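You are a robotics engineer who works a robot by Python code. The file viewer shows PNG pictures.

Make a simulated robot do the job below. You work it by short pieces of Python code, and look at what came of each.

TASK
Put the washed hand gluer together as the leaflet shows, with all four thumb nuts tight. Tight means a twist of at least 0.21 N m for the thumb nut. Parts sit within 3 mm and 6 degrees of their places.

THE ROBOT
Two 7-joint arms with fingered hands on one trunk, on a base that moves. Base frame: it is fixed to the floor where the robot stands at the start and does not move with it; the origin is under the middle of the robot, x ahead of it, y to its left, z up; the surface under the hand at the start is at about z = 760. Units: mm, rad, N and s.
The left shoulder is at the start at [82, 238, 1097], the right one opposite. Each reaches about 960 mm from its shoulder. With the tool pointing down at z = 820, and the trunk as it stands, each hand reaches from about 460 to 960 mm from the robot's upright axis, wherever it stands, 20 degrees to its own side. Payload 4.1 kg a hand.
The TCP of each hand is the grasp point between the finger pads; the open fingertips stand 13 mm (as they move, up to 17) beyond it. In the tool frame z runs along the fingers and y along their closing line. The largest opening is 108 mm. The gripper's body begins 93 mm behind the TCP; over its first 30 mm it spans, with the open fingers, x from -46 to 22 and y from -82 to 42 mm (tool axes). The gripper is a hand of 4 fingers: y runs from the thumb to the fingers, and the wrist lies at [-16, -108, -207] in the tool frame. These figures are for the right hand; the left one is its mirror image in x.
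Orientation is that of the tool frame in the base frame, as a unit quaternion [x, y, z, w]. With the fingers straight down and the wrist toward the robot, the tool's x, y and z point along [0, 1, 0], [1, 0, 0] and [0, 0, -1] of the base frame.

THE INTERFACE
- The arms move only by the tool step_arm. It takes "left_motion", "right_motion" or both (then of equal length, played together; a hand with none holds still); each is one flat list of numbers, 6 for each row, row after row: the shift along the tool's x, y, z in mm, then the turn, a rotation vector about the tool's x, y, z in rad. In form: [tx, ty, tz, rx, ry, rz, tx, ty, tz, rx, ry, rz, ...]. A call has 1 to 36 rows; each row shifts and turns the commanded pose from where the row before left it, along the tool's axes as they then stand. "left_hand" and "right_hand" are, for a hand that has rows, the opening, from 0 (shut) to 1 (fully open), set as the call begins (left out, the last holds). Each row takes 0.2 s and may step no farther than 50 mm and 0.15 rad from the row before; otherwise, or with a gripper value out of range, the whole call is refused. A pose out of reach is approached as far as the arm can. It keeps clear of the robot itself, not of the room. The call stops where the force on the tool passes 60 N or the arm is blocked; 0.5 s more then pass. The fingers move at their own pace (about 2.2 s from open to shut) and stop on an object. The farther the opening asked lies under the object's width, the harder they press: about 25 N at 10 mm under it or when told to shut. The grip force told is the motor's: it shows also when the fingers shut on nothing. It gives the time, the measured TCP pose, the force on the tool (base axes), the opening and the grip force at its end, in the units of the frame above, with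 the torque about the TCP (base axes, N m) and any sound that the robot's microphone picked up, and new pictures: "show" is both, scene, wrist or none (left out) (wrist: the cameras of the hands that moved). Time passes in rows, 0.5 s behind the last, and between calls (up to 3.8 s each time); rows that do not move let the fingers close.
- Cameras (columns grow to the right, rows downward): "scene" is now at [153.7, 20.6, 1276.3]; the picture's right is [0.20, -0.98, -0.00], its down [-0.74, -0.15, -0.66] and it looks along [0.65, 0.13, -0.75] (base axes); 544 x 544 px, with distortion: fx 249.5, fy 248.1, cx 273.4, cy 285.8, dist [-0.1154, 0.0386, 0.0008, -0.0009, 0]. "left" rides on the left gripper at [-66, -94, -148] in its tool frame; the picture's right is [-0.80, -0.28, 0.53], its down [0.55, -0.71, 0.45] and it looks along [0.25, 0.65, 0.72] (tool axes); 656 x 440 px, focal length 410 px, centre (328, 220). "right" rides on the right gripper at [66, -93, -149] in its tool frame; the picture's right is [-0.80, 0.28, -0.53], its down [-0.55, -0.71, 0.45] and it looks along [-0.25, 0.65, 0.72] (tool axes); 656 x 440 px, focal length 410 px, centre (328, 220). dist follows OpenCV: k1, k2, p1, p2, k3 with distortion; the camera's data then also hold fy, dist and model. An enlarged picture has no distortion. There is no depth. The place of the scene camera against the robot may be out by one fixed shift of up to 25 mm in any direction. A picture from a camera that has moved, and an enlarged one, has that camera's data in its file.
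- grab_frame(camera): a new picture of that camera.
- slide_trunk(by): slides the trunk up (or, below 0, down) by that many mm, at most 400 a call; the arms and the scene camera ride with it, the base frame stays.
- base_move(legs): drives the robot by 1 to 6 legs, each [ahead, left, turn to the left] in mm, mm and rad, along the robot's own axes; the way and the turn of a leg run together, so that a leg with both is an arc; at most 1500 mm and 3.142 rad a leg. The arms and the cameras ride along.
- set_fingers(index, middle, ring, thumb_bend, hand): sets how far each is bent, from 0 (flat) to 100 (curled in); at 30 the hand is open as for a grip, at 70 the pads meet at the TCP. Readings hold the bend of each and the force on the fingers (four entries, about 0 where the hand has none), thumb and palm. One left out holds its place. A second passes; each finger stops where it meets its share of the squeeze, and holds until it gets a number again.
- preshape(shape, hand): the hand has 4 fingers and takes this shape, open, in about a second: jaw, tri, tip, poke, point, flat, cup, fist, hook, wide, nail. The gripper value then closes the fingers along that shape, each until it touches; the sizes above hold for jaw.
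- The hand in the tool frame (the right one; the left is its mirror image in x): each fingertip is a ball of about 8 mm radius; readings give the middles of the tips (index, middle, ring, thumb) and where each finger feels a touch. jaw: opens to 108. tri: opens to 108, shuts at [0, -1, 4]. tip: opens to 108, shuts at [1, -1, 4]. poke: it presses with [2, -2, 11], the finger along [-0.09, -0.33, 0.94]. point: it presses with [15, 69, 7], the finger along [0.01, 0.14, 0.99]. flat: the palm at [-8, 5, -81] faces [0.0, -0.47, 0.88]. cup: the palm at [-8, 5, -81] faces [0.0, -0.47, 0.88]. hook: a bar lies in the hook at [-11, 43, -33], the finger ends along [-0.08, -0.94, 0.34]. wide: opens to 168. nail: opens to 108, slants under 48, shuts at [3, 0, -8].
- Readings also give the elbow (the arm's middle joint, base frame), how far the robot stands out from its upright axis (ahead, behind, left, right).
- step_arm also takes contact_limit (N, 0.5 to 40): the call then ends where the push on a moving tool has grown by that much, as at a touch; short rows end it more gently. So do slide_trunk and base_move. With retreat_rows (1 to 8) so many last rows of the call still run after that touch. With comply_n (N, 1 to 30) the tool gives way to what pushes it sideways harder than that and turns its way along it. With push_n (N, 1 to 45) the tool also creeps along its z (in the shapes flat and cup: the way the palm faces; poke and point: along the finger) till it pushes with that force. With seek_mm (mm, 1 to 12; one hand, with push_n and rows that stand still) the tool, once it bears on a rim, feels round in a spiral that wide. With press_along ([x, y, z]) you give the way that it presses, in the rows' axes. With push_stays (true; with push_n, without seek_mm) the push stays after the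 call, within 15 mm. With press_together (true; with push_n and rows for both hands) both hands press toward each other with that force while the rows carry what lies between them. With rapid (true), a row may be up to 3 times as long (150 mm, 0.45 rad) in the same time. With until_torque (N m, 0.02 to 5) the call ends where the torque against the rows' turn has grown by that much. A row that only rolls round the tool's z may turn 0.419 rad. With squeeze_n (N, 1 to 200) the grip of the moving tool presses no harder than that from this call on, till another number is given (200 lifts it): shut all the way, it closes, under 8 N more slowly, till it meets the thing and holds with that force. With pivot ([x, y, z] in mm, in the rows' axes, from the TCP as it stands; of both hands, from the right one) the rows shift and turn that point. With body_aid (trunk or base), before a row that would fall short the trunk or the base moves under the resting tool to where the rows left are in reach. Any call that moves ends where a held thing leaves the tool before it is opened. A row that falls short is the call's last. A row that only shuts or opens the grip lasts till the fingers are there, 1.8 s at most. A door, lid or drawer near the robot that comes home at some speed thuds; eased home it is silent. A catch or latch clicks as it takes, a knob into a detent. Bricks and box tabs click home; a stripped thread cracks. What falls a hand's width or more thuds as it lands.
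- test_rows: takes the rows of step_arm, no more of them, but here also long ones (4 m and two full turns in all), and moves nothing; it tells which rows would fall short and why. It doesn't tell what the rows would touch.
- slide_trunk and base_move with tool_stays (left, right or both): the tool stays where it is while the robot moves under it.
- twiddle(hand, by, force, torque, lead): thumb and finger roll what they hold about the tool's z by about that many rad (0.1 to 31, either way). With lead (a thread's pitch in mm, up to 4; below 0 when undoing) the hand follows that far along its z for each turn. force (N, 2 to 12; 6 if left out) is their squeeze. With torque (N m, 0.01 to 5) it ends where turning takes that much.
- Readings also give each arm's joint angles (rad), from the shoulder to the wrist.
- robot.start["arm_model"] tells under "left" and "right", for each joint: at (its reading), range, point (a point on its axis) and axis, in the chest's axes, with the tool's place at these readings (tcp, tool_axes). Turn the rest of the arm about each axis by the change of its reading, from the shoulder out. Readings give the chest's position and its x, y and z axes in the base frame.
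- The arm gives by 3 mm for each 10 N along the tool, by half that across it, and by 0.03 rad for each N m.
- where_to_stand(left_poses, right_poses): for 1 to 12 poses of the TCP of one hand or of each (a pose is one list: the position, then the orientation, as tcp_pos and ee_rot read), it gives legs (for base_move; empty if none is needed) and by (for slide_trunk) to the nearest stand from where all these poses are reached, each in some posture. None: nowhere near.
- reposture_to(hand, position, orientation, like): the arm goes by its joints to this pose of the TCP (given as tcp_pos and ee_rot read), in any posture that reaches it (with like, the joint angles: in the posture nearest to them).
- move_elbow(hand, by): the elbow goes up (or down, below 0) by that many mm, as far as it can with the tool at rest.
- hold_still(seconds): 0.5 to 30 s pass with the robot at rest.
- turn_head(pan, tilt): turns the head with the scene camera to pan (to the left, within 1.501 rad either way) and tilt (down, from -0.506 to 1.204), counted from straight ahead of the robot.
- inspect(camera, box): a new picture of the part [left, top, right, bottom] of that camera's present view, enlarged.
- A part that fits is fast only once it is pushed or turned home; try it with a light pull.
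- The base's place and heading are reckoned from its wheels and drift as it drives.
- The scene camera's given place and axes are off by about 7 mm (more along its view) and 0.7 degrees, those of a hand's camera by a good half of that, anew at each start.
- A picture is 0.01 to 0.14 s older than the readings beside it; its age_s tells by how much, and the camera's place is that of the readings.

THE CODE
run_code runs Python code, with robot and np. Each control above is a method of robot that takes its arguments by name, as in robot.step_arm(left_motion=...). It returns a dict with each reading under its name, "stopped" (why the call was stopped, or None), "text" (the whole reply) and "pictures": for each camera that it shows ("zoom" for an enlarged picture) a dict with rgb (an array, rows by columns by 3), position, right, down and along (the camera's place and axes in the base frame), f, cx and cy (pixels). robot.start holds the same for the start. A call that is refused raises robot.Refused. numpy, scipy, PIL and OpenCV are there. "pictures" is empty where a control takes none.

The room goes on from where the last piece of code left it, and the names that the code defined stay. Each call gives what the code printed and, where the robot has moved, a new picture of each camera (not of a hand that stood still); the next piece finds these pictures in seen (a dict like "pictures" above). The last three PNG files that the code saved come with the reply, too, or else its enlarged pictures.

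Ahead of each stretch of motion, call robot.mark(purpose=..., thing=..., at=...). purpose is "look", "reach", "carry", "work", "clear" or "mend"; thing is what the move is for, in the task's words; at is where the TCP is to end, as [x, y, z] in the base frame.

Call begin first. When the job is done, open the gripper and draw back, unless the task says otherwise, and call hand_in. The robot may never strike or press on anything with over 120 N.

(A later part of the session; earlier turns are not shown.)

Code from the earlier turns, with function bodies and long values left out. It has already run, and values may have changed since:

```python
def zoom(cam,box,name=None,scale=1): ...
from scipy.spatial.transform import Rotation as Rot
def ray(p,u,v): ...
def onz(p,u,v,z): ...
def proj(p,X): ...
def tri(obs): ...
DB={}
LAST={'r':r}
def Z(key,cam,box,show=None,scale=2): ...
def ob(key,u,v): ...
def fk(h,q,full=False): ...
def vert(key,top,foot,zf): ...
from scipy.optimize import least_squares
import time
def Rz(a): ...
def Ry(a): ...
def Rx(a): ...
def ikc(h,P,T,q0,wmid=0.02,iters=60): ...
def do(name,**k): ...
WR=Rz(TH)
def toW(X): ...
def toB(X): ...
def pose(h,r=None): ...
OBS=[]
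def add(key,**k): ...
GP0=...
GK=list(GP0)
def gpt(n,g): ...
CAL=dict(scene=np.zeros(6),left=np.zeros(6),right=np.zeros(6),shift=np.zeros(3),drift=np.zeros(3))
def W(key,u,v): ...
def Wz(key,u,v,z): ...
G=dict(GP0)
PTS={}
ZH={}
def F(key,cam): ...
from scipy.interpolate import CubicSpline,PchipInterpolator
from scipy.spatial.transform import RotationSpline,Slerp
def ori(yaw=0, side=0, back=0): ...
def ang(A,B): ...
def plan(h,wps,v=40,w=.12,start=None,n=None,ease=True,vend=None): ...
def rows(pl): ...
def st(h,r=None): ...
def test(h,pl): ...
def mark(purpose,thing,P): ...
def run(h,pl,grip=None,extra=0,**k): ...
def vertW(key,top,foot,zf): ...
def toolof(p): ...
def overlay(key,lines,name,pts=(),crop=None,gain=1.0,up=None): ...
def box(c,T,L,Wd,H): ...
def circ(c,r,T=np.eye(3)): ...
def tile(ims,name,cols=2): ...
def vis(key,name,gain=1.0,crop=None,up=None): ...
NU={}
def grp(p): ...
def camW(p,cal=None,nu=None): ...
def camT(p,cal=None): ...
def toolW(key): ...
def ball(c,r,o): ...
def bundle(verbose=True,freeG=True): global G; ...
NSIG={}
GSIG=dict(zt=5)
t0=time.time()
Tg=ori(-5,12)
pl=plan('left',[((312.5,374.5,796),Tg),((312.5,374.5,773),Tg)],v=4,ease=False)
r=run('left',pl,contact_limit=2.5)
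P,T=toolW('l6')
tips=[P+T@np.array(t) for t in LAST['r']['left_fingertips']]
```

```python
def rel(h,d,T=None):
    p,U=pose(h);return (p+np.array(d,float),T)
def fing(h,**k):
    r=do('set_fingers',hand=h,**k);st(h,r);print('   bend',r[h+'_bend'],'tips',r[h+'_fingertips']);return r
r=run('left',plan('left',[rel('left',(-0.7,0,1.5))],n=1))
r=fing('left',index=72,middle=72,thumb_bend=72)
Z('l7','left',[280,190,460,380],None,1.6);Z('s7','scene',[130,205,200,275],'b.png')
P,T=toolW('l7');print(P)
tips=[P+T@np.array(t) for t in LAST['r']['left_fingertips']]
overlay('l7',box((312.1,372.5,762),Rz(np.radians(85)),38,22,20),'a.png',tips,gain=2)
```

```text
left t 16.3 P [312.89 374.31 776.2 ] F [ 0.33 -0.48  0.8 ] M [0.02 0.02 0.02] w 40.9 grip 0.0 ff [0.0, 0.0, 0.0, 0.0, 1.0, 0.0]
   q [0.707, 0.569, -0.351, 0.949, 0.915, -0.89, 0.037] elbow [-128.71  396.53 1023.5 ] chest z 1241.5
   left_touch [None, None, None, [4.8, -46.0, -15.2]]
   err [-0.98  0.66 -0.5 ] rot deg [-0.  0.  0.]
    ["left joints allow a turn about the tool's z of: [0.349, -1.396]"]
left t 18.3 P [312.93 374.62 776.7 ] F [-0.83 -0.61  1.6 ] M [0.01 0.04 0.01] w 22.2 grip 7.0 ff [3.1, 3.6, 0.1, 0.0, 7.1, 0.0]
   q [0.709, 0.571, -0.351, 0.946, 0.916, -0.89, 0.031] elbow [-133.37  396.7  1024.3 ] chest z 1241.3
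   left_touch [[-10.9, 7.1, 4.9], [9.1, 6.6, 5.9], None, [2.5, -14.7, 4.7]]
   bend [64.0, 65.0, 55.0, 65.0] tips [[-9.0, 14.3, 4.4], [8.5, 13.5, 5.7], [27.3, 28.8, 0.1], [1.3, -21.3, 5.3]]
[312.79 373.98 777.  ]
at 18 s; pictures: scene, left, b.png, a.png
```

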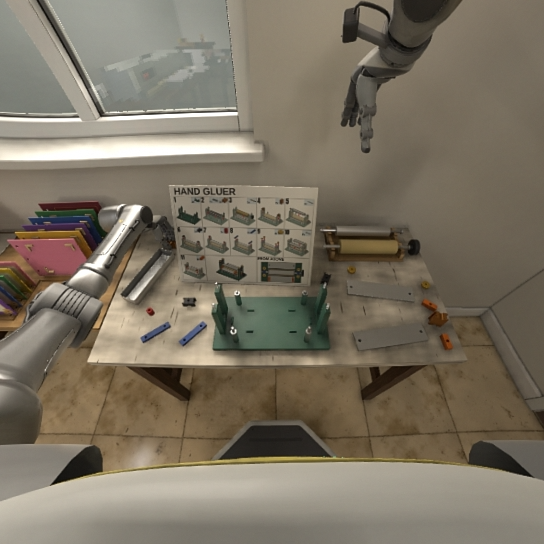

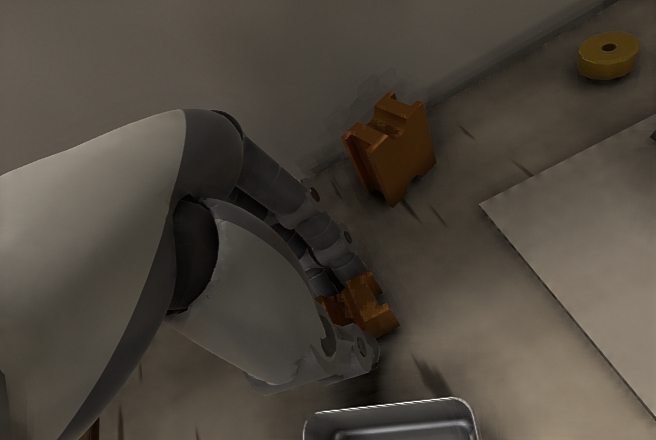

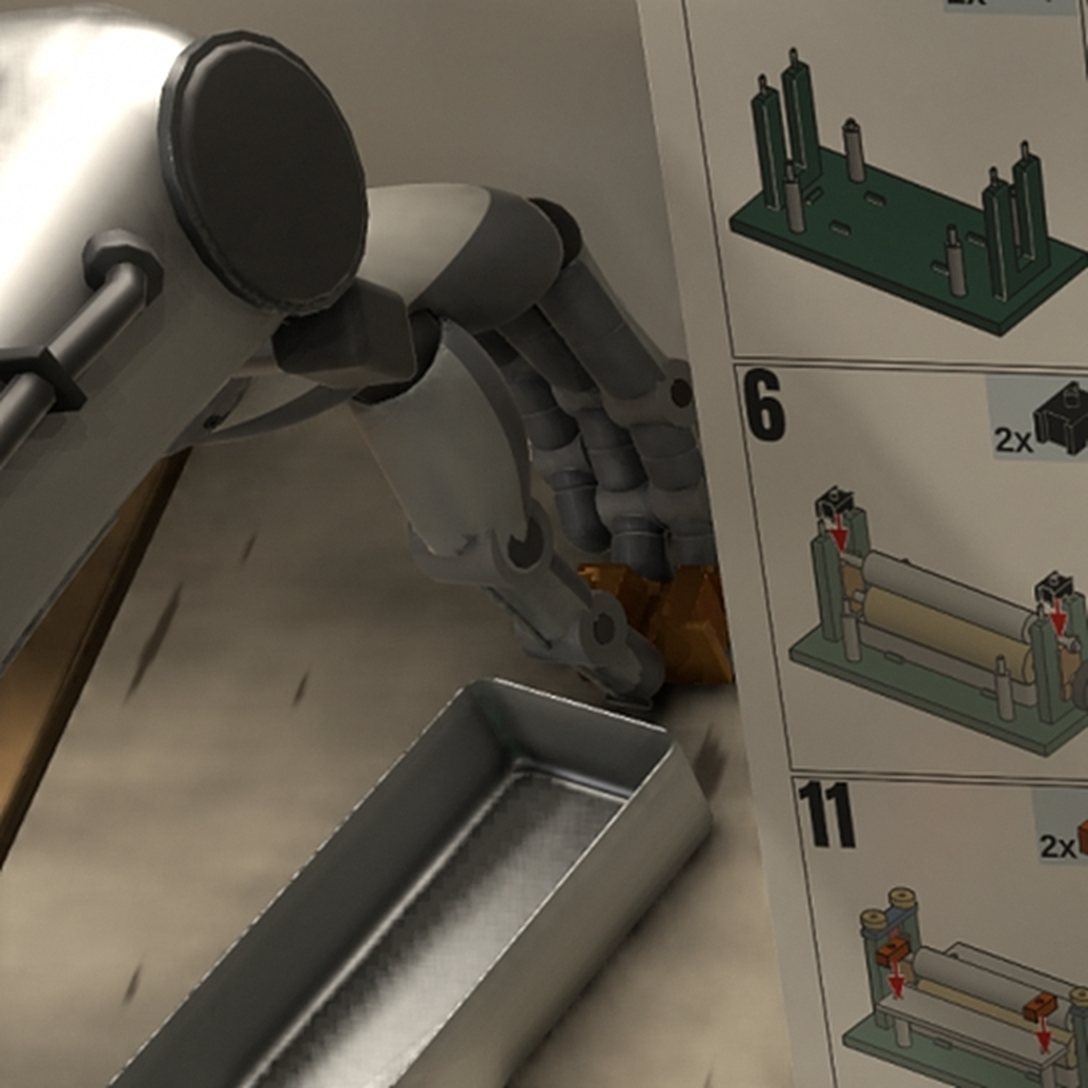

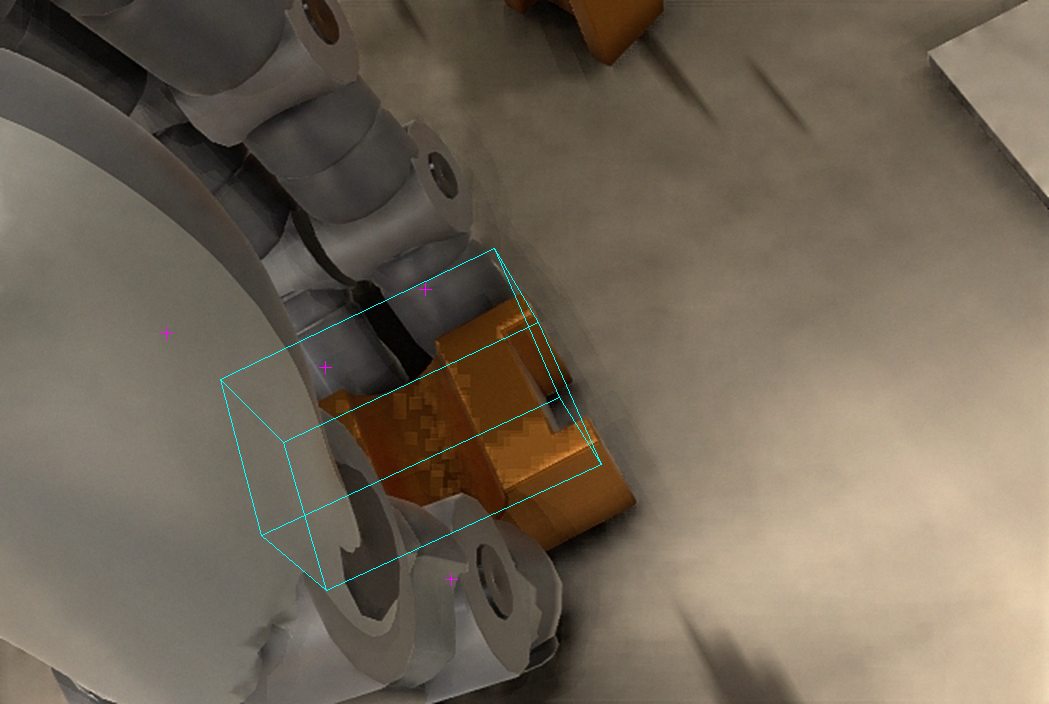

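```python
add('l6',tallFLb=(611,69));add('l5',tallFLb=(638,167),tallBLb=(555,116),standBL=(928,165));add('l6',standBL=(934,58));add('l4_blk',standBL=(742,410))
Ti=ori(-90.2,12)
pl=plan('left',[((311,377,815),Tg),((235,385,880),ori(-20,12)),((90,300,945),ori(-60,12)),((-5,160,950),ori(-88,12)),((-13,137,942),Ti),((-13,137,922),Ti)],v=38)
test('left',pl)
for p,T in pl:print(p,'cam',p+T@[-66,-94,-148],'knuckle',p+T@[-20,45,-70])
```

```text
17 rows: every row is in reach
left fingertips at the last pose, as now bent (base frame): [[497.0, 205.0, 918.0], [513.0, 213.0, 914.0], [537.0, 206.0, 915.0], [492.0, 241.0, 916.0]]
[312.93 374.62 776.7 ] cam [216.4  349.5  935.28] knuckle [357.34 366.05 849.35]
[312.54 375.55 793.64] cam [215.99 350.28 952.19] knuckle [356.94 366.83 866.29]
[307.9  378.   825.01] cam [210.53 355.71 983.5 ] knuckle [351.98 367.64 897.64]
[281.89 381.74 851.61] cam [ 182.84  368.82 1010.1 ] knuckle [324.78 367.24 924.24]
[249.93 384.5  871.43] cam [ 150.13  380.18 1029.92] knuckle [291.4  366.34 944.06]
[220.56 383.86 888.65] cam [ 120.91  390.73 1047.13] knuckle [259.75 361.18 961.28]
[194.52 376.44 903.98] cam [  96.39  395.1  1062.46] knuckle [230.73 349.27 976.6 ]
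[169.17 363.44 917.93] cam [  73.95  393.63 1076.42] knuckle [201.9  332.15 990.56]
[144.51 346.4  929.77] cam [  53.56  387.69 1088.25] knuckle [ 173.29  311.45 1002.4 ]
[120.54 326.88 938.75] cam [  35.13  378.69 1097.24] knuckle [ 144.96  288.75 1011.38]
[ 97.24 306.43 944.16] cam [  18.6   368.02 1102.64] knuckle [ 116.96  265.67 1016.78]
[ 72.68 282.64 946.38] cam [   1.9   353.13 1104.87] knuckle [  87.42  239.83 1019.01]
[ 49.03 253.31 947.96] cam [ -13.64  331.1  1106.45] knuckle [  59.01  209.15 1020.59]
[ 27.95 222.06 949.07] cam [ -26.48  305.82 1107.56] knuckle [  33.38  177.11 1021.7 ]
[  9.14 189.38 949.78] cam [ -36.47  278.25 1108.27] knuckle [   9.97  144.11 1022.41]
[ -6.87 155.27 949.64] cam [ -43.27  248.29 1108.13] knuckle [ -10.62  110.15 1022.27]
[-13.   137.   935.21] cam [ -46.46  231.12 1093.7 ] knuckle [ -18.17   92.02 1007.84]
[-13. 137. 922.] cam [ -46.46  231.12 1080.49] knuckle [-18.17  92.02 994.63]
at 18 s; pictures: scene
```

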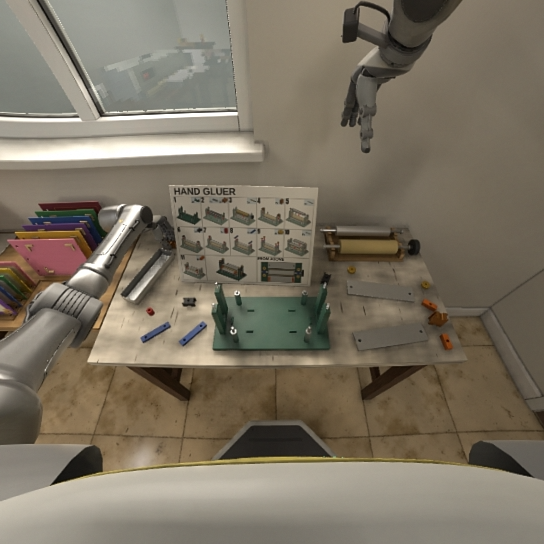

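```python
def plan(h,wps,v=40,w=.12,start=None,n=None,ease=True):
    P0,T0=start or pose(h)
    Ps=[P0]+[np.array(x[0],float) for x in wps];Ts=[T0];vs=[x[2] if len(x)>2 else v for x in wps]
    for x in wps:Ts.append(Ts[-1] if x[1] is None else x[1])
    d=[max(np.linalg.norm(Ps[i+1]-Ps[i])/v,ang(Ts[i],Ts[i+1])/w,1e-3) for i in range(len(wps))];s=np.r_[0,np.cumsum(d)]
    fp=PchipInterpolator(s,np.array(Ps));fr=Slerp(s,Rot.from_matrix(np.array(Ts)))
    ss=np.linspace(0,s[-1],600);pp=fp(ss);rr=fr(ss);vv=np.array(vs,float)[np.clip(np.searchsorted(s,ss[1:])-1,0,len(vs)-1)]
    ds=np.linalg.norm(np.diff(pp,axis=0),axis=1)
    for i in range(1,len(vv)):vv[i]=min(vv[i],np.sqrt(vv[i-1]**2+2*14*ds[i]))
    for i in range(len(vv)-2,-1,-1):vv[i]=min(vv[i],np.sqrt(vv[i+1]**2+2*14*ds[i]))
    c=np.r_[0,np.cumsum(np.maximum(np.maximum(ds/vv,(rr[:-1].inv()*rr[1:]).magnitude()/w),1e-9))]
    L=c[-1];N=n or max(1,int(np.ceil(L-1e-6+(1.6 if ease and L>1.5 else 0))))
    wt=np.ones(N)
    if ease and N>=4:wt[0]=.45;wt[1]=.85;wt[-1]=.35;wt[-2]=.75
    t=np.interp(np.cumsum(wt)/wt.sum()*L,c,ss)
    return [(P0,T0)]+[(fp(x),fr(min(x,s[-1])).as_matrix()) for x in t]
def st(h,r=None):
    r=r or LAST['r'];p,T=pose(h,r)
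    print(h,'t',r['t'],'P',p,'F',WR.T@np.array(r[h+'_wrist_force']),'M',WR.T@np.array(r[h+'_moment']),'w',r[h+'_width'],'grip',r[h+'_finger_force'],'ff',r[h+'_finger forces'])
    print('   q',r[h+'_joint angles'],'elbow',toW(r[h+'_elbow']),'chest z',r['chest position'][2])
    for k in r:
        if 'sound' in k or k==h+'_touch' or 'heard' in k:print('  ',k,r[k])
pl=plan('left',[((311,377,815),Tg,20),((235,385,880),ori(-20,12)),((90,300,945),ori(-60,12)),((-5,160,952),ori(-88,12)),((-13,137,942),Ti,15),((-13,137,924),Ti,12)],v=40)
print(np.array([p for p,_ in pl[-7:]]))
mark('carry','low bearing block',(-13,137,843))
r=run('left',pl,extra=1)
Z('l8','left',[260,180,480,420],'a.png',1.6);Z('s8','scene',[185,245,267,327],'b.png');
```

```text
[[ 13.8  197.92 951.46]
 [  0.1  171.31 951.95]
 [ -6.84 155.36 951.55]
 [-11.36 142.16 947.28]
 [-13.   137.   936.88]
 [-13.   137.   928.1 ]
 [-13.   137.   924.  ]]
left t 22.9 P [-14.33 136.14 922.4 ] F [ 0.  0. -1.] M [-0.03 -0.01  0.  ] w 21.9 grip 6.0 ff [2.8, 3.6, 0.0, 0.1, 6.4, 0.0]
   q [0.52, 0.737, -0.463, 2.154, 1.527, -1.573, -0.38] elbow [-199.44  460.54 1009.  ] chest z 1241.7
   left_touch [[-9.7, 8.1, 4.6], [9.4, 8.0, 4.5], None, [1.2, -14.9, 3.6]]
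   err [-1.33 -0.86 -1.6 ] rot deg [ 0.36  0.02 -0.15]
    ["left joints allow a turn about the tool's z of: [2.967, -2.793]"]
at 23 s; pictures: scene, left, a.png, b.png
```

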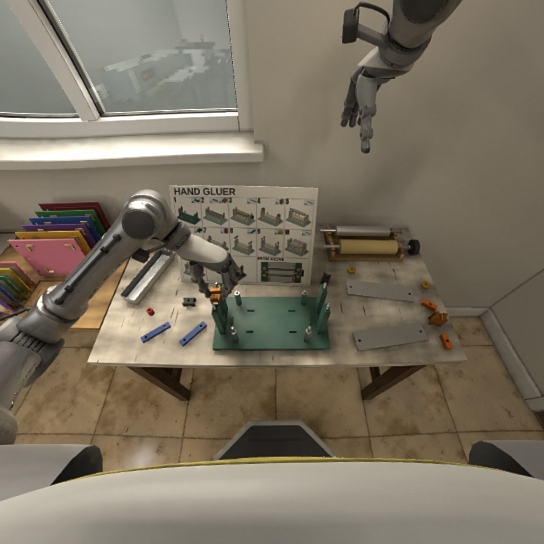

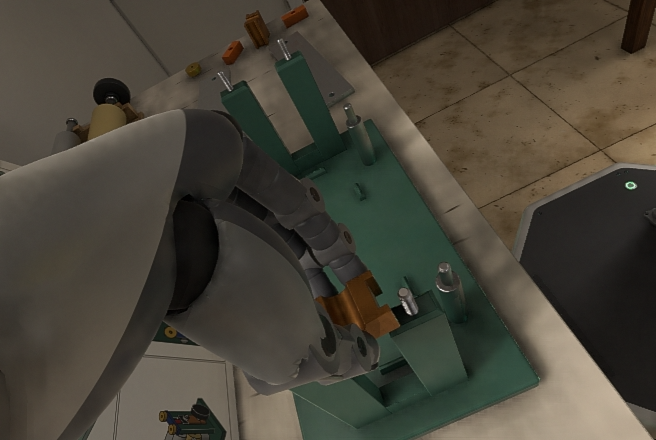

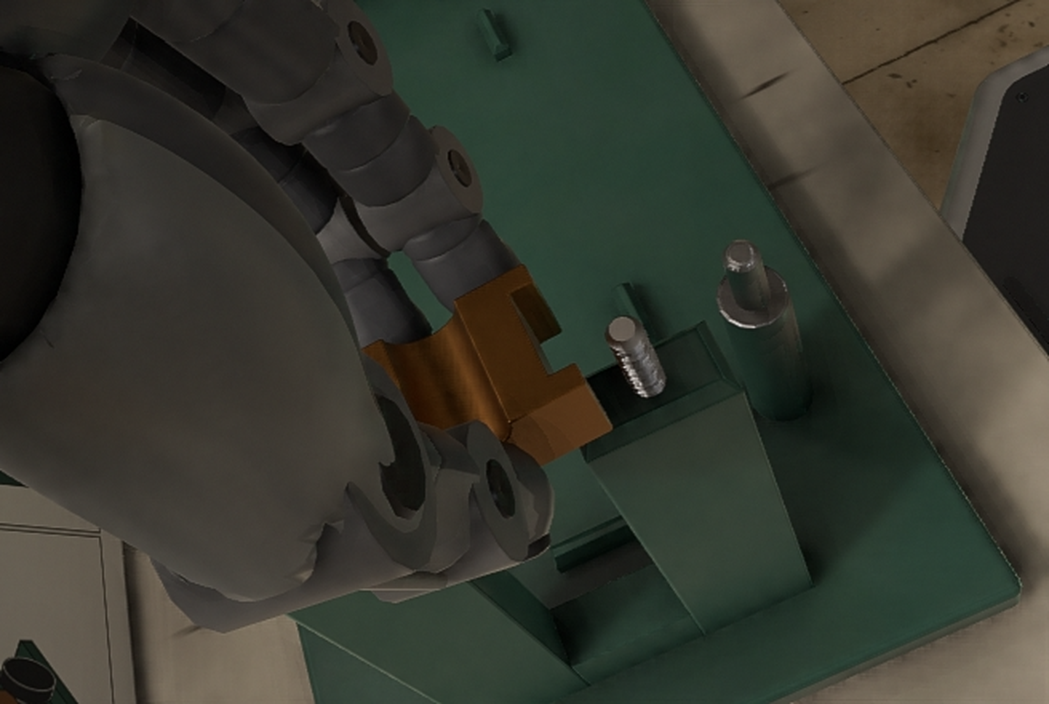

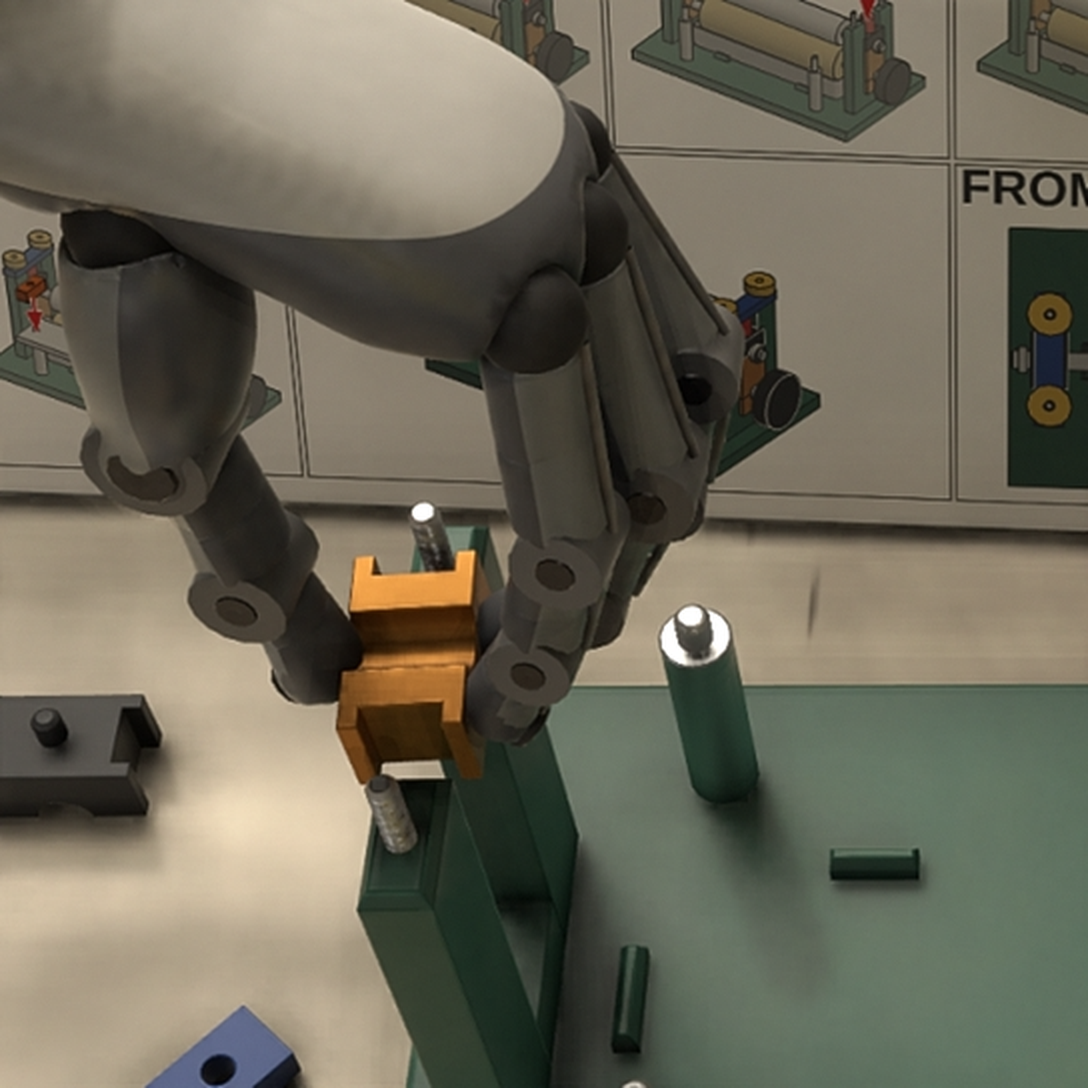

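```python
add('l8',stud_LF=(622,329),pin_LF=(740,252),pcham_LFo=(745,392),picham_LFo=(587,463),pfoot_LFo=(812,585),pifoot_LFo=(705,637),pifoot_LBo=(590,686),bridge_LBo=(572,665))
add('s8',stud_LB=(423,511),stud_LF=(379,783),pin_LB=(691,615),pcham_LFo=(358,909),pcham_LFi=(436,909),pfoot_LBi=(578,836),bridge_LBi=(554,901))
Z('l8r','left',[170,0,400,170],'a.png',1.6)
def fitrigid(obs,model,x0,dims0,dsig=None,prior=None):
    # obs: (key,name,u,v); model(name,dims)->local point; x0: pos(3)+rotvec(3)
    cams=[(W(k,u,v),n) for k,n,u,v in obs];rays=[(ray(*c),n) for c,n in cams]
    def res(x):
        R=Rot.from_rotvec(x[3:6]).as_matrix();o=[]
        for (p,d),n in rays:
            e=x[:3]+R@np.array(model(n,x[6:]),float)-p;o+=list((e-d*(e@d))/.3)
        if len(dims0):o+=list((x[6:]-dims0)/dsig)
        if prior is not None:o+=list((x[:6]-x0)/prior)
        return o
    s=least_squares(res,np.r_[x0,dims0]);e=np.linalg.norm(np.reshape(s.fun[:3*len(obs)],(-1,3)),axis=1)*.3
    sd=np.sqrt(np.diag(np.linalg.pinv(s.jac.T@s.jac)))
    print('pos',s.x[:3],'rot deg',np.degrees(s.x[3:6]),'dims',s.x[6:],'\n  sd',sd[:3],np.degrees(sd[3:6]),'res',e);return s.x
def mblk(n,d):return [(1 if n[0]=='B' else -1)*d[0]/2,(1 if n[1]=='L' else -1)*d[1]/2,d[2] if n[2]=='t' else 0]
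def slot(s):
    sl=1 if s=='L' else -1;return np.array([G['gx']-sl*G['su']*np.sin(G['gyaw']),G['gy']+sl*G['su']*np.cos(G['gyaw'])])
bundle(2)
ob8=[('s8','BLt',355,557),('s8','BRt',476,551),('s8','FLt',336,728),('s8','FRt',462,723),('s8','FLb',360,782),('s8','FRb',482,777),('l8','FRt',524,266),('l8','FLt',585,382),('l8','FLb',613,429),('l8','FRb',562,334)]
x=fitrigid(ob8,mblk,[-13,140,906,0,0,0],[38,22,20],3)
print(slot('L'),toolW('l8')[0])
```

```text
scene [ 1.14  2.17  2.15 -2.04  1.42 -2.39] +- [1.64 1.98 2.4  1.56 3.11 3.93]
left [ 4.7   0.41 -1.94 -4.87  0.83  0.15] +- [2.1  2.09 2.65 1.19 1.28 1.6 ]
right [ 6.03 -2.71  3.   -2.08 -2.69  1.68] +- [3.76 3.57 3.47 2.12 1.98 1.99]
shift [-6.22  7.28 -3.73] +- [2.35 2.36 5.17]
drift [ 0.05 -0.1  -3.57] +- [1.18 1.47 1.4 ]
{'gx': -11.6, 'gy': 8.0, 'gyaw': -0.0056, 'zt': 761.1, 'zb': 773.8, 'su': 134.9, 'sv': 30.0, 'sz': 916.9, 'pu': 95.9, 'pv': 59.0, 'pzf': 850.0, 'pzb': 838.2, 'ph': 6.9, 'po': 42.8, 'pi': 15.1, 'pcz': 893.2, 'bz': 793.0, 'sbz': 895.0, 'shz': 830.7} sd [1.28 1.56 0.   1.99 2.32]
rms 0.2580326779761321
  off ('l0_a', 'picham_LBi', 1018, 253) [ 0.04 -1.14]
  off ('l4_blk', 'tallBLb', 443, 283) [0.56 1.03]
l3_tray [ 1.16 -0.01 -0.07 -0.01 -0.04  0.2 ]
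l8 [ 1.19  0.52 -0.51  0.16 -0.53  0.2 ]
l0_a [-0.24 -0.21  0.17  0.06 -0.1   0.69]
l4_blk [-1.01 -0.47 -0.18  0.22  0.07 -0.96]
l5 [-0.44  0.33  0.54 -0.95  0.07 -0.26]
l6 [ 0.08 -0.09 -0.26  0.25 -0.03  0.15]
r0_a [ 0.03 -0.28 -0.05  0.02  0.16 -0.08]
r3_roll [ 0.93 -0.16  0.53  0.33  0.32  0.02]
s1_left [ 0.02  0.22 -0.14 -0.03 -0.02 -0.02]
s3_tray [ 0.01 -0.24  0.06  0.07  0.09 -0.  ]
s8 [ 0.01 -0.03  0.09  0.01  0.05  0.02]
s4_tray [-0.03  0.07  0.01 -0.08 -0.1  -0.01]
pos [-13.05 141.21 901.94] rot deg [ 1.72 -1.55  2.9 ] dims [37.03 21.69 20.33] 
  sd [0.19 0.2  0.35] [0.58 0.69 0.4 ] res [0.25 0.41 0.52 0.12 0.48 0.9  0.17 0.37 0.98 1.52]
[-10.83 142.95] [-13.01 136.52 922.29]
at 23 s; pictures: a.png
```

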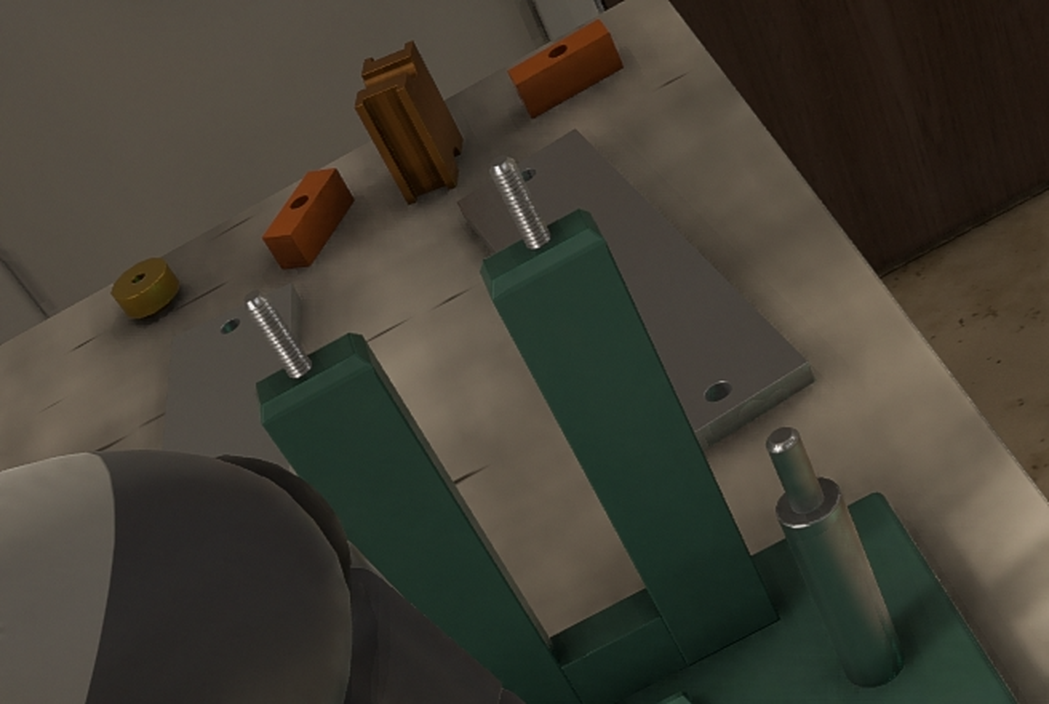

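```python
add('l8r',stud_RF=(503,163),stud_RB=(255,300),pin_RF=(782,437),pcham_RFi=(608,243),picham_RFi=(494,302),pcham_RBi=(263,423),picham_RBi=(378,367),pfoot_RFi=(779,620),pifoot_RFi=(688,665),bridge_RFi=(661,617),bridge_RBi=(560,667),nut2=(139,278),p1b=(230,326),p2a=(717,391),or1=(299,202),or2=(558,51))
add('s3_right',p2a=(122,735),or1=(717,447),or2=(875,755))
GP0['zt']=760;GSIG['zt']=.7
bundle(1)
x=fitrigid(ob8[:8],mblk,[-13,140,906,0,0,0],[38,22,20],3)
print(slot('L'),toolW('l8')[0])
def frame_lines():
    L=[]
    for s in'LR':
        for f in'FB':
            g=lambda n:gpt(n,G)
            L+=[[g('pcham_'+s+f+'o'),g('pcham_'+s+f+'i'),g('picham_'+s+f+'i'),g('picham_'+s+f+'o'),g('pcham_'+s+f+'o')]]
            L+=circ(g('stud_'+s+f),3)+circ(g('pin_'+s+f),4)
    return L
Z('l8z','left',[310,250,430,360],None,1.6);Z('s8z','scene',[195,275,245,325])
Lb=box(x[:3],Rot.from_rotvec(x[3:6]).as_matrix(),*x[6:])+frame_lines()
overlay('l8z',Lb,'a.png',gain=1.8);overlay('s8z',Lb,'b.png',gain=1.2)
```

```text
scene [ 1.55  2.    2.05 -1.83  1.48 -2.29] +- [1.32 1.89 2.14 1.54 3.11 3.89]
left [ 6.66  0.95 -3.4  -5.24  1.29 -0.42] +- [1.84 1.87 2.4  1.14 1.21 1.27]
right [ 5.86 -2.6   2.39 -1.97 -2.59  2.65] +- [3.66 3.55 2.94 2.12 1.94 1.65]
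shift [-6.72  6.72 -4.05] +- [2.23 2.28 5.12]
drift [ 0.17 -0.52 -3.23] +- [1.14 1.37 1.28]
{'gx': -11.7, 'gy': 7.4, 'gyaw': -0.0055, 'zt': 760.1, 'zb': 773.3, 'su': 135.0, 'sv': 30.1, 'sz': 916.0, 'pu': 95.9, 'pv': 59.1, 'pzf': 849.6, 'pzb': 837.7, 'ph': 6.9, 'po': 42.8, 'pi': 15.0, 'pcz': 892.8, 'bz': 792.9, 'sbz': 895.0, 'shz': 830.2} sd [1.24 1.41 0.   0.67 1.73]
rms 0.2626388781295789
  off ('l0_a', 'picham_LBi', 1018, 253) [ 0.11 -1.23]
  off ('l4_blk', 'tallBLb', 443, 283) [0.52 1.02]
pos [-13.05 140.01 901.96] rot deg [-0.05 -1.81  2.48] dims [36.81 22.32 19.76] 
  sd [0.31 0.26 0.6 ] [0.81 1.62 0.48] res [0.08 0.07 0.18 0.15 0.07 0.06 0.16 0.14]
[-10.94 142.38] [-13.13 136.35 922.64]
at 23 s; pictures: a.png, b.png
```

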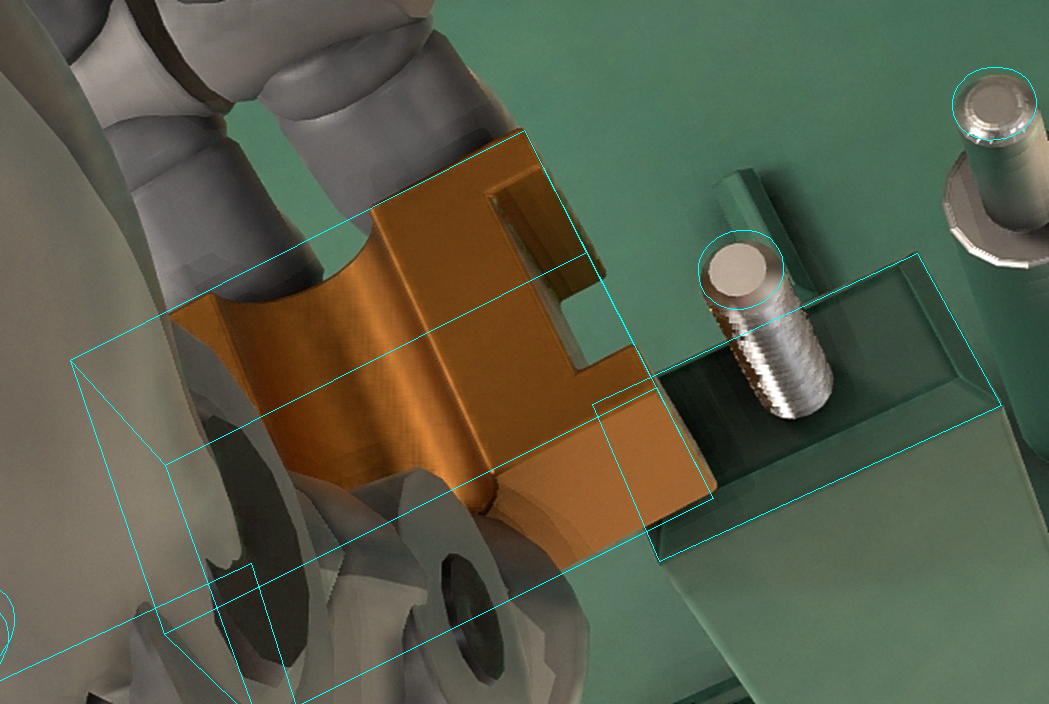

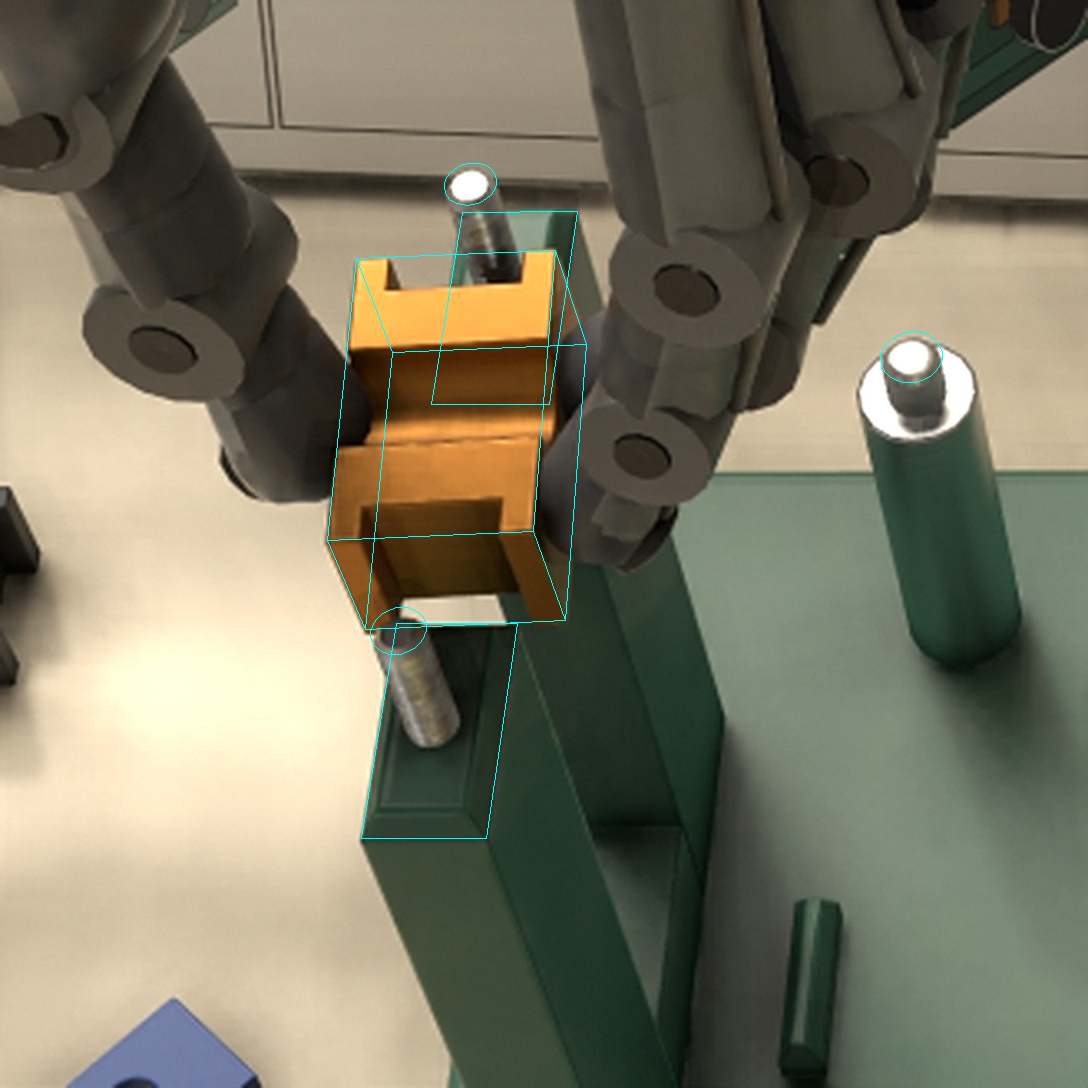

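```python
def moved(h,c,c2,rv=(0,0,0)):
    # tool pose that takes part point c to c2 and turns it by rv (deg, table axes)
    p,T=pose(h);R=Rot.from_rotvec(np.radians(rv)).as_matrix();return np.array(c2,float)+R@(p-np.array(c,float)),R@T
sL=slot('L');c=x[:3].copy();rv=(0,1.2,-2.8)
A=moved('left',c,[*sL,899],rv);B=moved('left',c,[*sL,886],rv);C=moved('left',c,[*sL,822],rv)
pl=plan('left',[(*A,3),(*B,3),(*C,5)],ease=False)
print(len(pl))
r=run('left',pl,contact_limit=4)
Z('l9','left',[260,180,480,420],'a.png',1.6);Z('s9','scene',[185,255,267,337],'b.png');
```

```text
20
left t 27.1 P [-12.21 139.56 843.4 ] F [-0.26 -0.32 -0.6 ] M [0.05 0.02 0.02] w 21.9 grip 7.1 ff [3.0, 4.2, 0.0, 0.1, 6.7, 0.0]
   q [0.459, 0.693, -0.553, 2.012, 1.45, -1.518, -0.571] elbow [-215.4   451.92  988.1 ] chest z 1241.7
   left_touch [[-9.2, 8.1, 5.4], [8.9, 8.4, 4.6], None, [1.7, -15.3, 5.5]]
   err [-0.23  1.    0.94] rot deg [-0.17 -0.15  0.14]
    ["left joints allow a turn about the tool's z of: [2.967, -1.92]"]
at 27 s; pictures: scene, left, a.png, b.png
```

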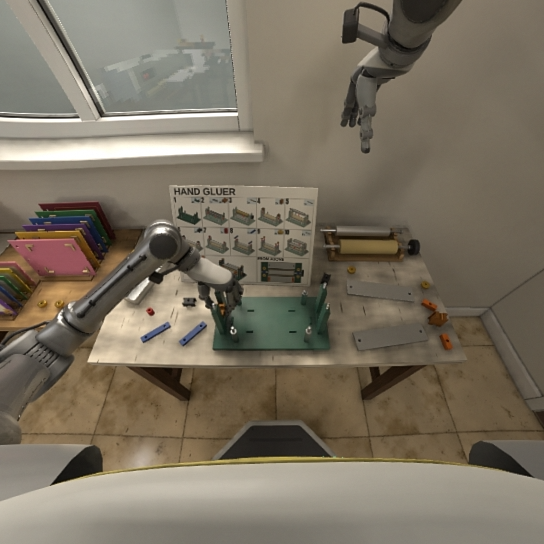

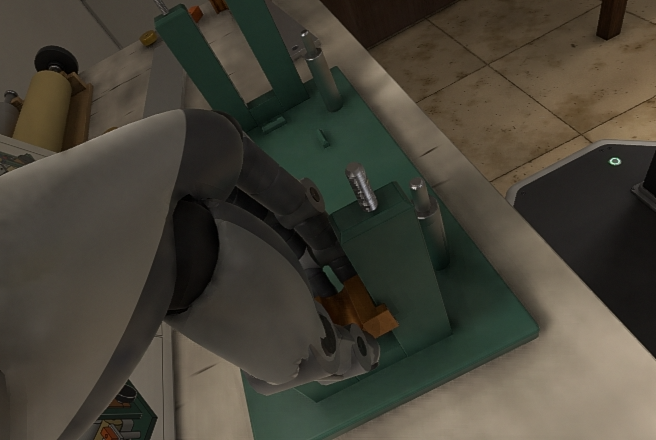

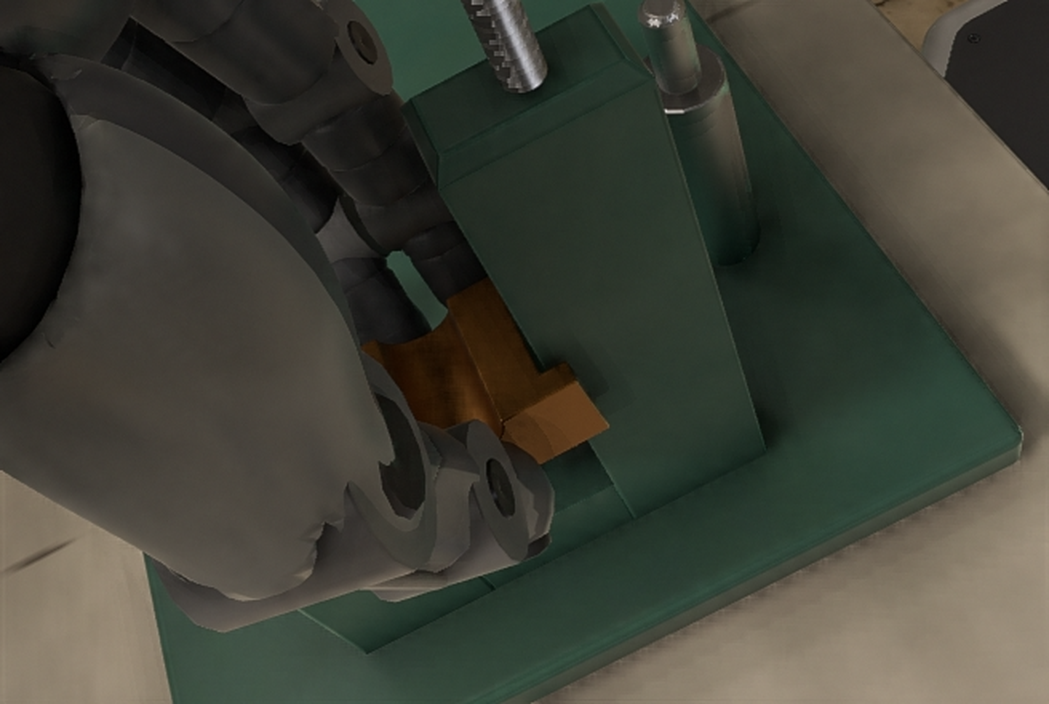

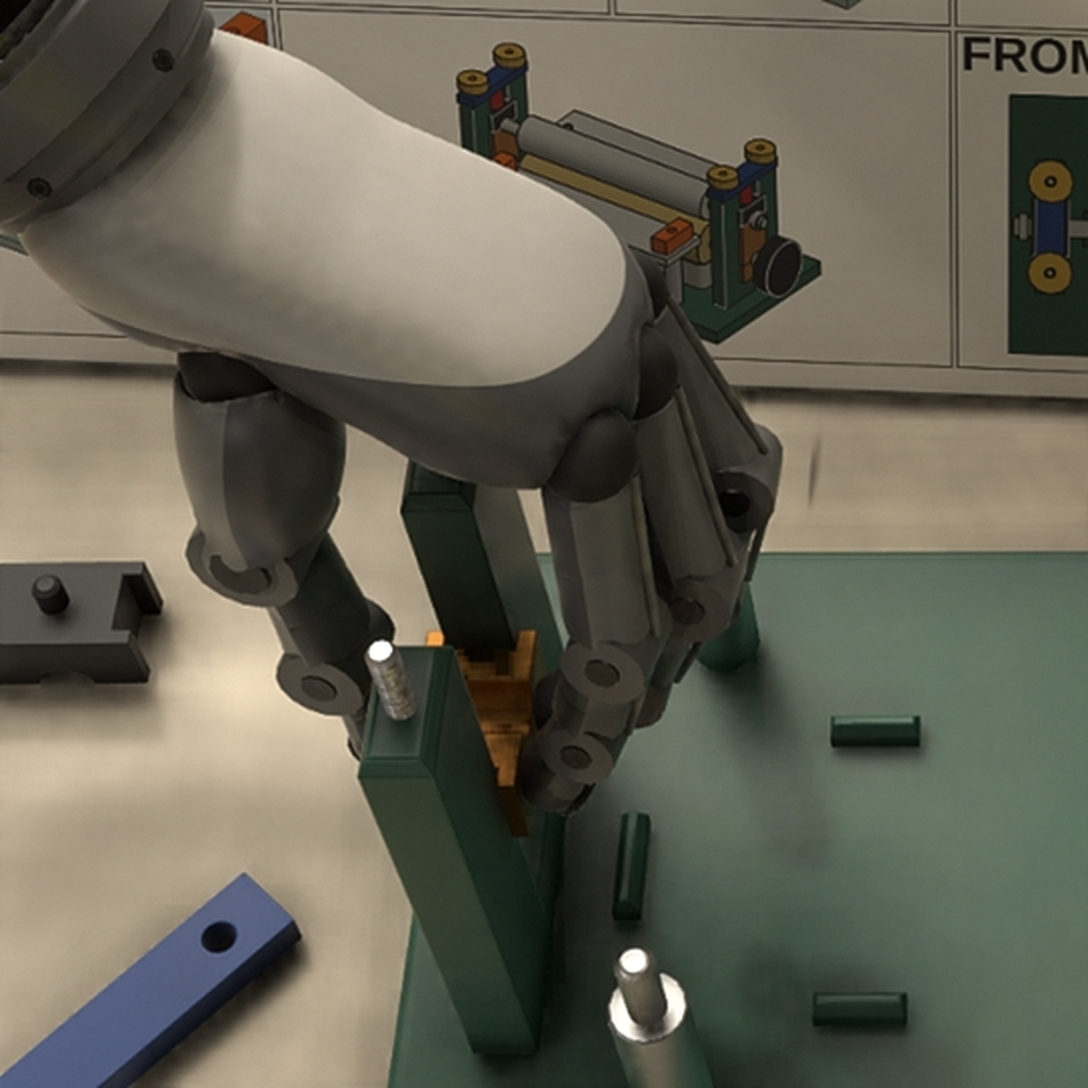

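```python
add('l9',pcham_LFo=(654,76),picham_LFo=(438,190),pfoot_LFo=(766,447),pifoot_LFo=(635,518),pifoot_LBo=(495,591),pfoot_LBo=(367,653),pcham_LFi=(604,4),picham_LFi=(402,104),bridge_LFo=(612,483))
add('s9',stud_LF=(380,650),pin_LF=(635,960),pcham_LFo=(358,776),pcham_LFi=(436,776),pfoot_LFo=(472,1052),pfoot_LFi=(538,1052))
pl=plan('left',[rel('left',(0,0,-29))],v=3,ease=False)
r=run('left',pl,contact_limit=2)
```

```text
STOPPED: stopped in row 6 (left hand): the force on the tool changed by as much as was asked; the commanded pose now lies on the row's line, as far along as the tool got
left t 28.9 P [-12.93 139.67 830.6 ] F [ 0.53 -2.67 -0.8 ] M [ 0.04  0.02 -0.02] w 21.9 grip 7.1 ff [2.8, 4.1, 0.1, 0.0, 6.4, 1.4]
   q [0.45, 0.686, -0.567, 1.991, 1.436, -1.506, -0.592] elbow [-217.83  445.44  983.4 ] chest z 1241.7
   left_touch [[-9.7, 8.7, 4.7], [9.0, 8.4, 4.9], None, [1.1, -14.7, 5.6]]
   err [-0.72  0.11 16.2 ] rot deg [ 0.14  0.08 -0.02]
    ["left joints allow a turn about the tool's z of: [2.967, -1.92]", "stopped in row 6 (left hand): the force on the tool changed by as much as was asked; the commanded pose now lies on the row's line, as far along as the tool got"]
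at 29 s; pictures: scene, left
```

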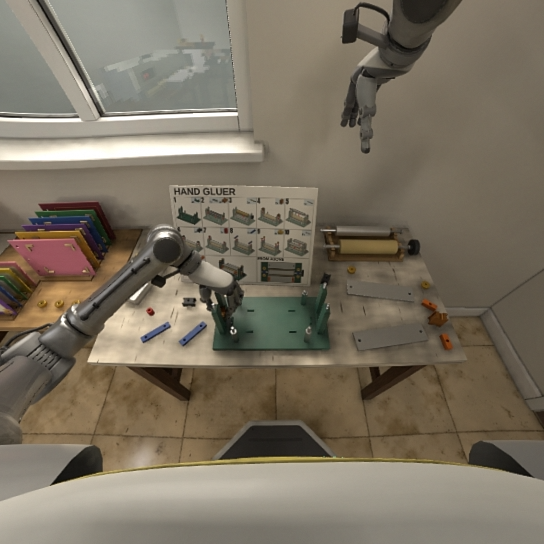

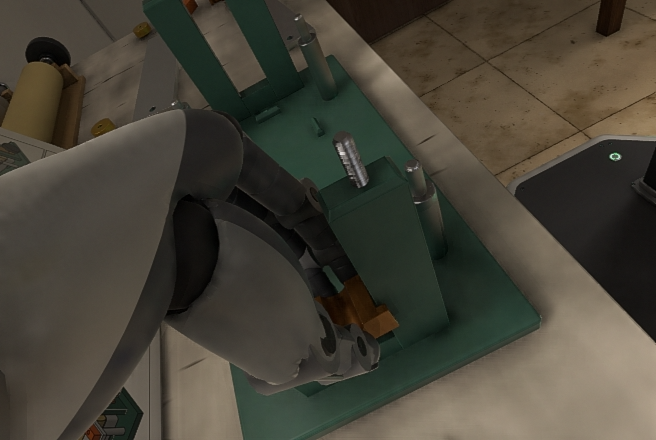

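```python
mark('clear','low bearing block',(-13,140,945))
p,T=pose('left')
r=run('left',[(p,T)],grip=0.36,extra=3)
Z('l10','left',[260,180,480,420],'a.png',1.6)
Tt=ori(-110.4)
pl=plan('left',[(p+[0,0,60],None,25),(p+[0,2,112],None),((40,260,945),ori(-100,6)),((145,395,870),Tt),((160.5,410.3,825),Tt,20)])
test('left',pl)
for p,T in pl:print(p,'cam',p+T@[-66,-94,-148],'tip',p+T@[10,50,4])
```

```text
left t 31.0 P [-12.85 139.86 831.  ] F [ 0.7  -0.87  0.4 ] M [ 0.06  0.04 -0.01] w 39.9 grip 0.1 ff [0.1, 0.1, 0.1, 0.0, 0.0, 0.9]
   q [0.45, 0.686, -0.567, 1.991, 1.436, -1.506, -0.592] elbow [-219.66  446.72  982.5 ] chest z 1241.7
   err [0.08 0.18 0.4 ] rot deg [ 0.08 -0.14 -0.01]
    ["left joints allow a turn about the tool's z of: [2.967, -1.92]"]
17 rows: every row is in reach
left fingertips at the last pose, as now bent (base frame): [[541.0, 516.0, 820.0], [558.0, 517.0, 820.0], [577.0, 510.0, 824.0], [547.0, 572.0, 820.0]]
[-12.85 139.86 831.  ] cam [-38.83 234.3  990.69] tip [ -6.67  89.5  824.51]
[-12.87 139.77 841.83] cam [ -38.85  234.21 1001.53] tip [ -6.69  89.42 835.35]
[-12.91 139.69 862.29] cam [ -38.89  234.13 1021.99] tip [ -6.73  89.34 855.81]
[-12.93 139.68 886.37] cam [ -38.91  234.11 1046.06] tip [ -6.75  89.32 879.88]
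[-12.93 140.03 915.31] cam [ -38.91  234.47 1075.  ] tip [ -6.75  89.67 908.82]
[-10.26 149.4  943.43] cam [ -37.57  244.96 1102.24] tip [ -5.    98.9  937.24]
[  4.35 185.02 944.42] cam [ -25.19  282.61 1101.58] tip [  7.96 134.32 938.71]
[ 19.97 220.22 944.83] cam [ -11.17  319.41 1100.68] tip [ 22.31 169.41 939.44]
[ 37.05 254.74 945.  ] cam [   4.27  355.68 1099.37] tip [ 38.02 203.85 939.92]
[ 57.24 287.27 941.71] cam [  24.68  390.34 1094.72] tip [ 56.41 236.35 936.94]
[ 79.01 317.33 931.58] cam [  47.12  422.33 1083.42] tip [ 76.49 266.45 927.04]
[101.09 345.1  916.66] cam [  69.93  451.96 1067.35] tip [ 96.93 294.31 912.31]
[122.73 370.52 897.49] cam [  92.41  479.25 1047.  ] tip [116.86 319.88 893.32]
[139.7  389.35 877.75] cam [ 110.26  499.81 1026.17] tip [132.25 338.91 873.71]
[149.06 399.25 862.09] cam [ 119.97  510.36 1010.09] tip [141.01 348.9  858.09]
[155.11 405.35 844.88] cam [126.01 516.46 992.88] tip [147.05 355.   840.88]
[158.85 408.86 831.38] cam [129.76 519.97 979.38] tip [150.8  358.51 827.38]
[160.5 410.3 825. ] cam [131.41 521.41 973.  ] tip [152.44 359.95 821.  ]
at 31 s; pictures: scene, left, a.png
```

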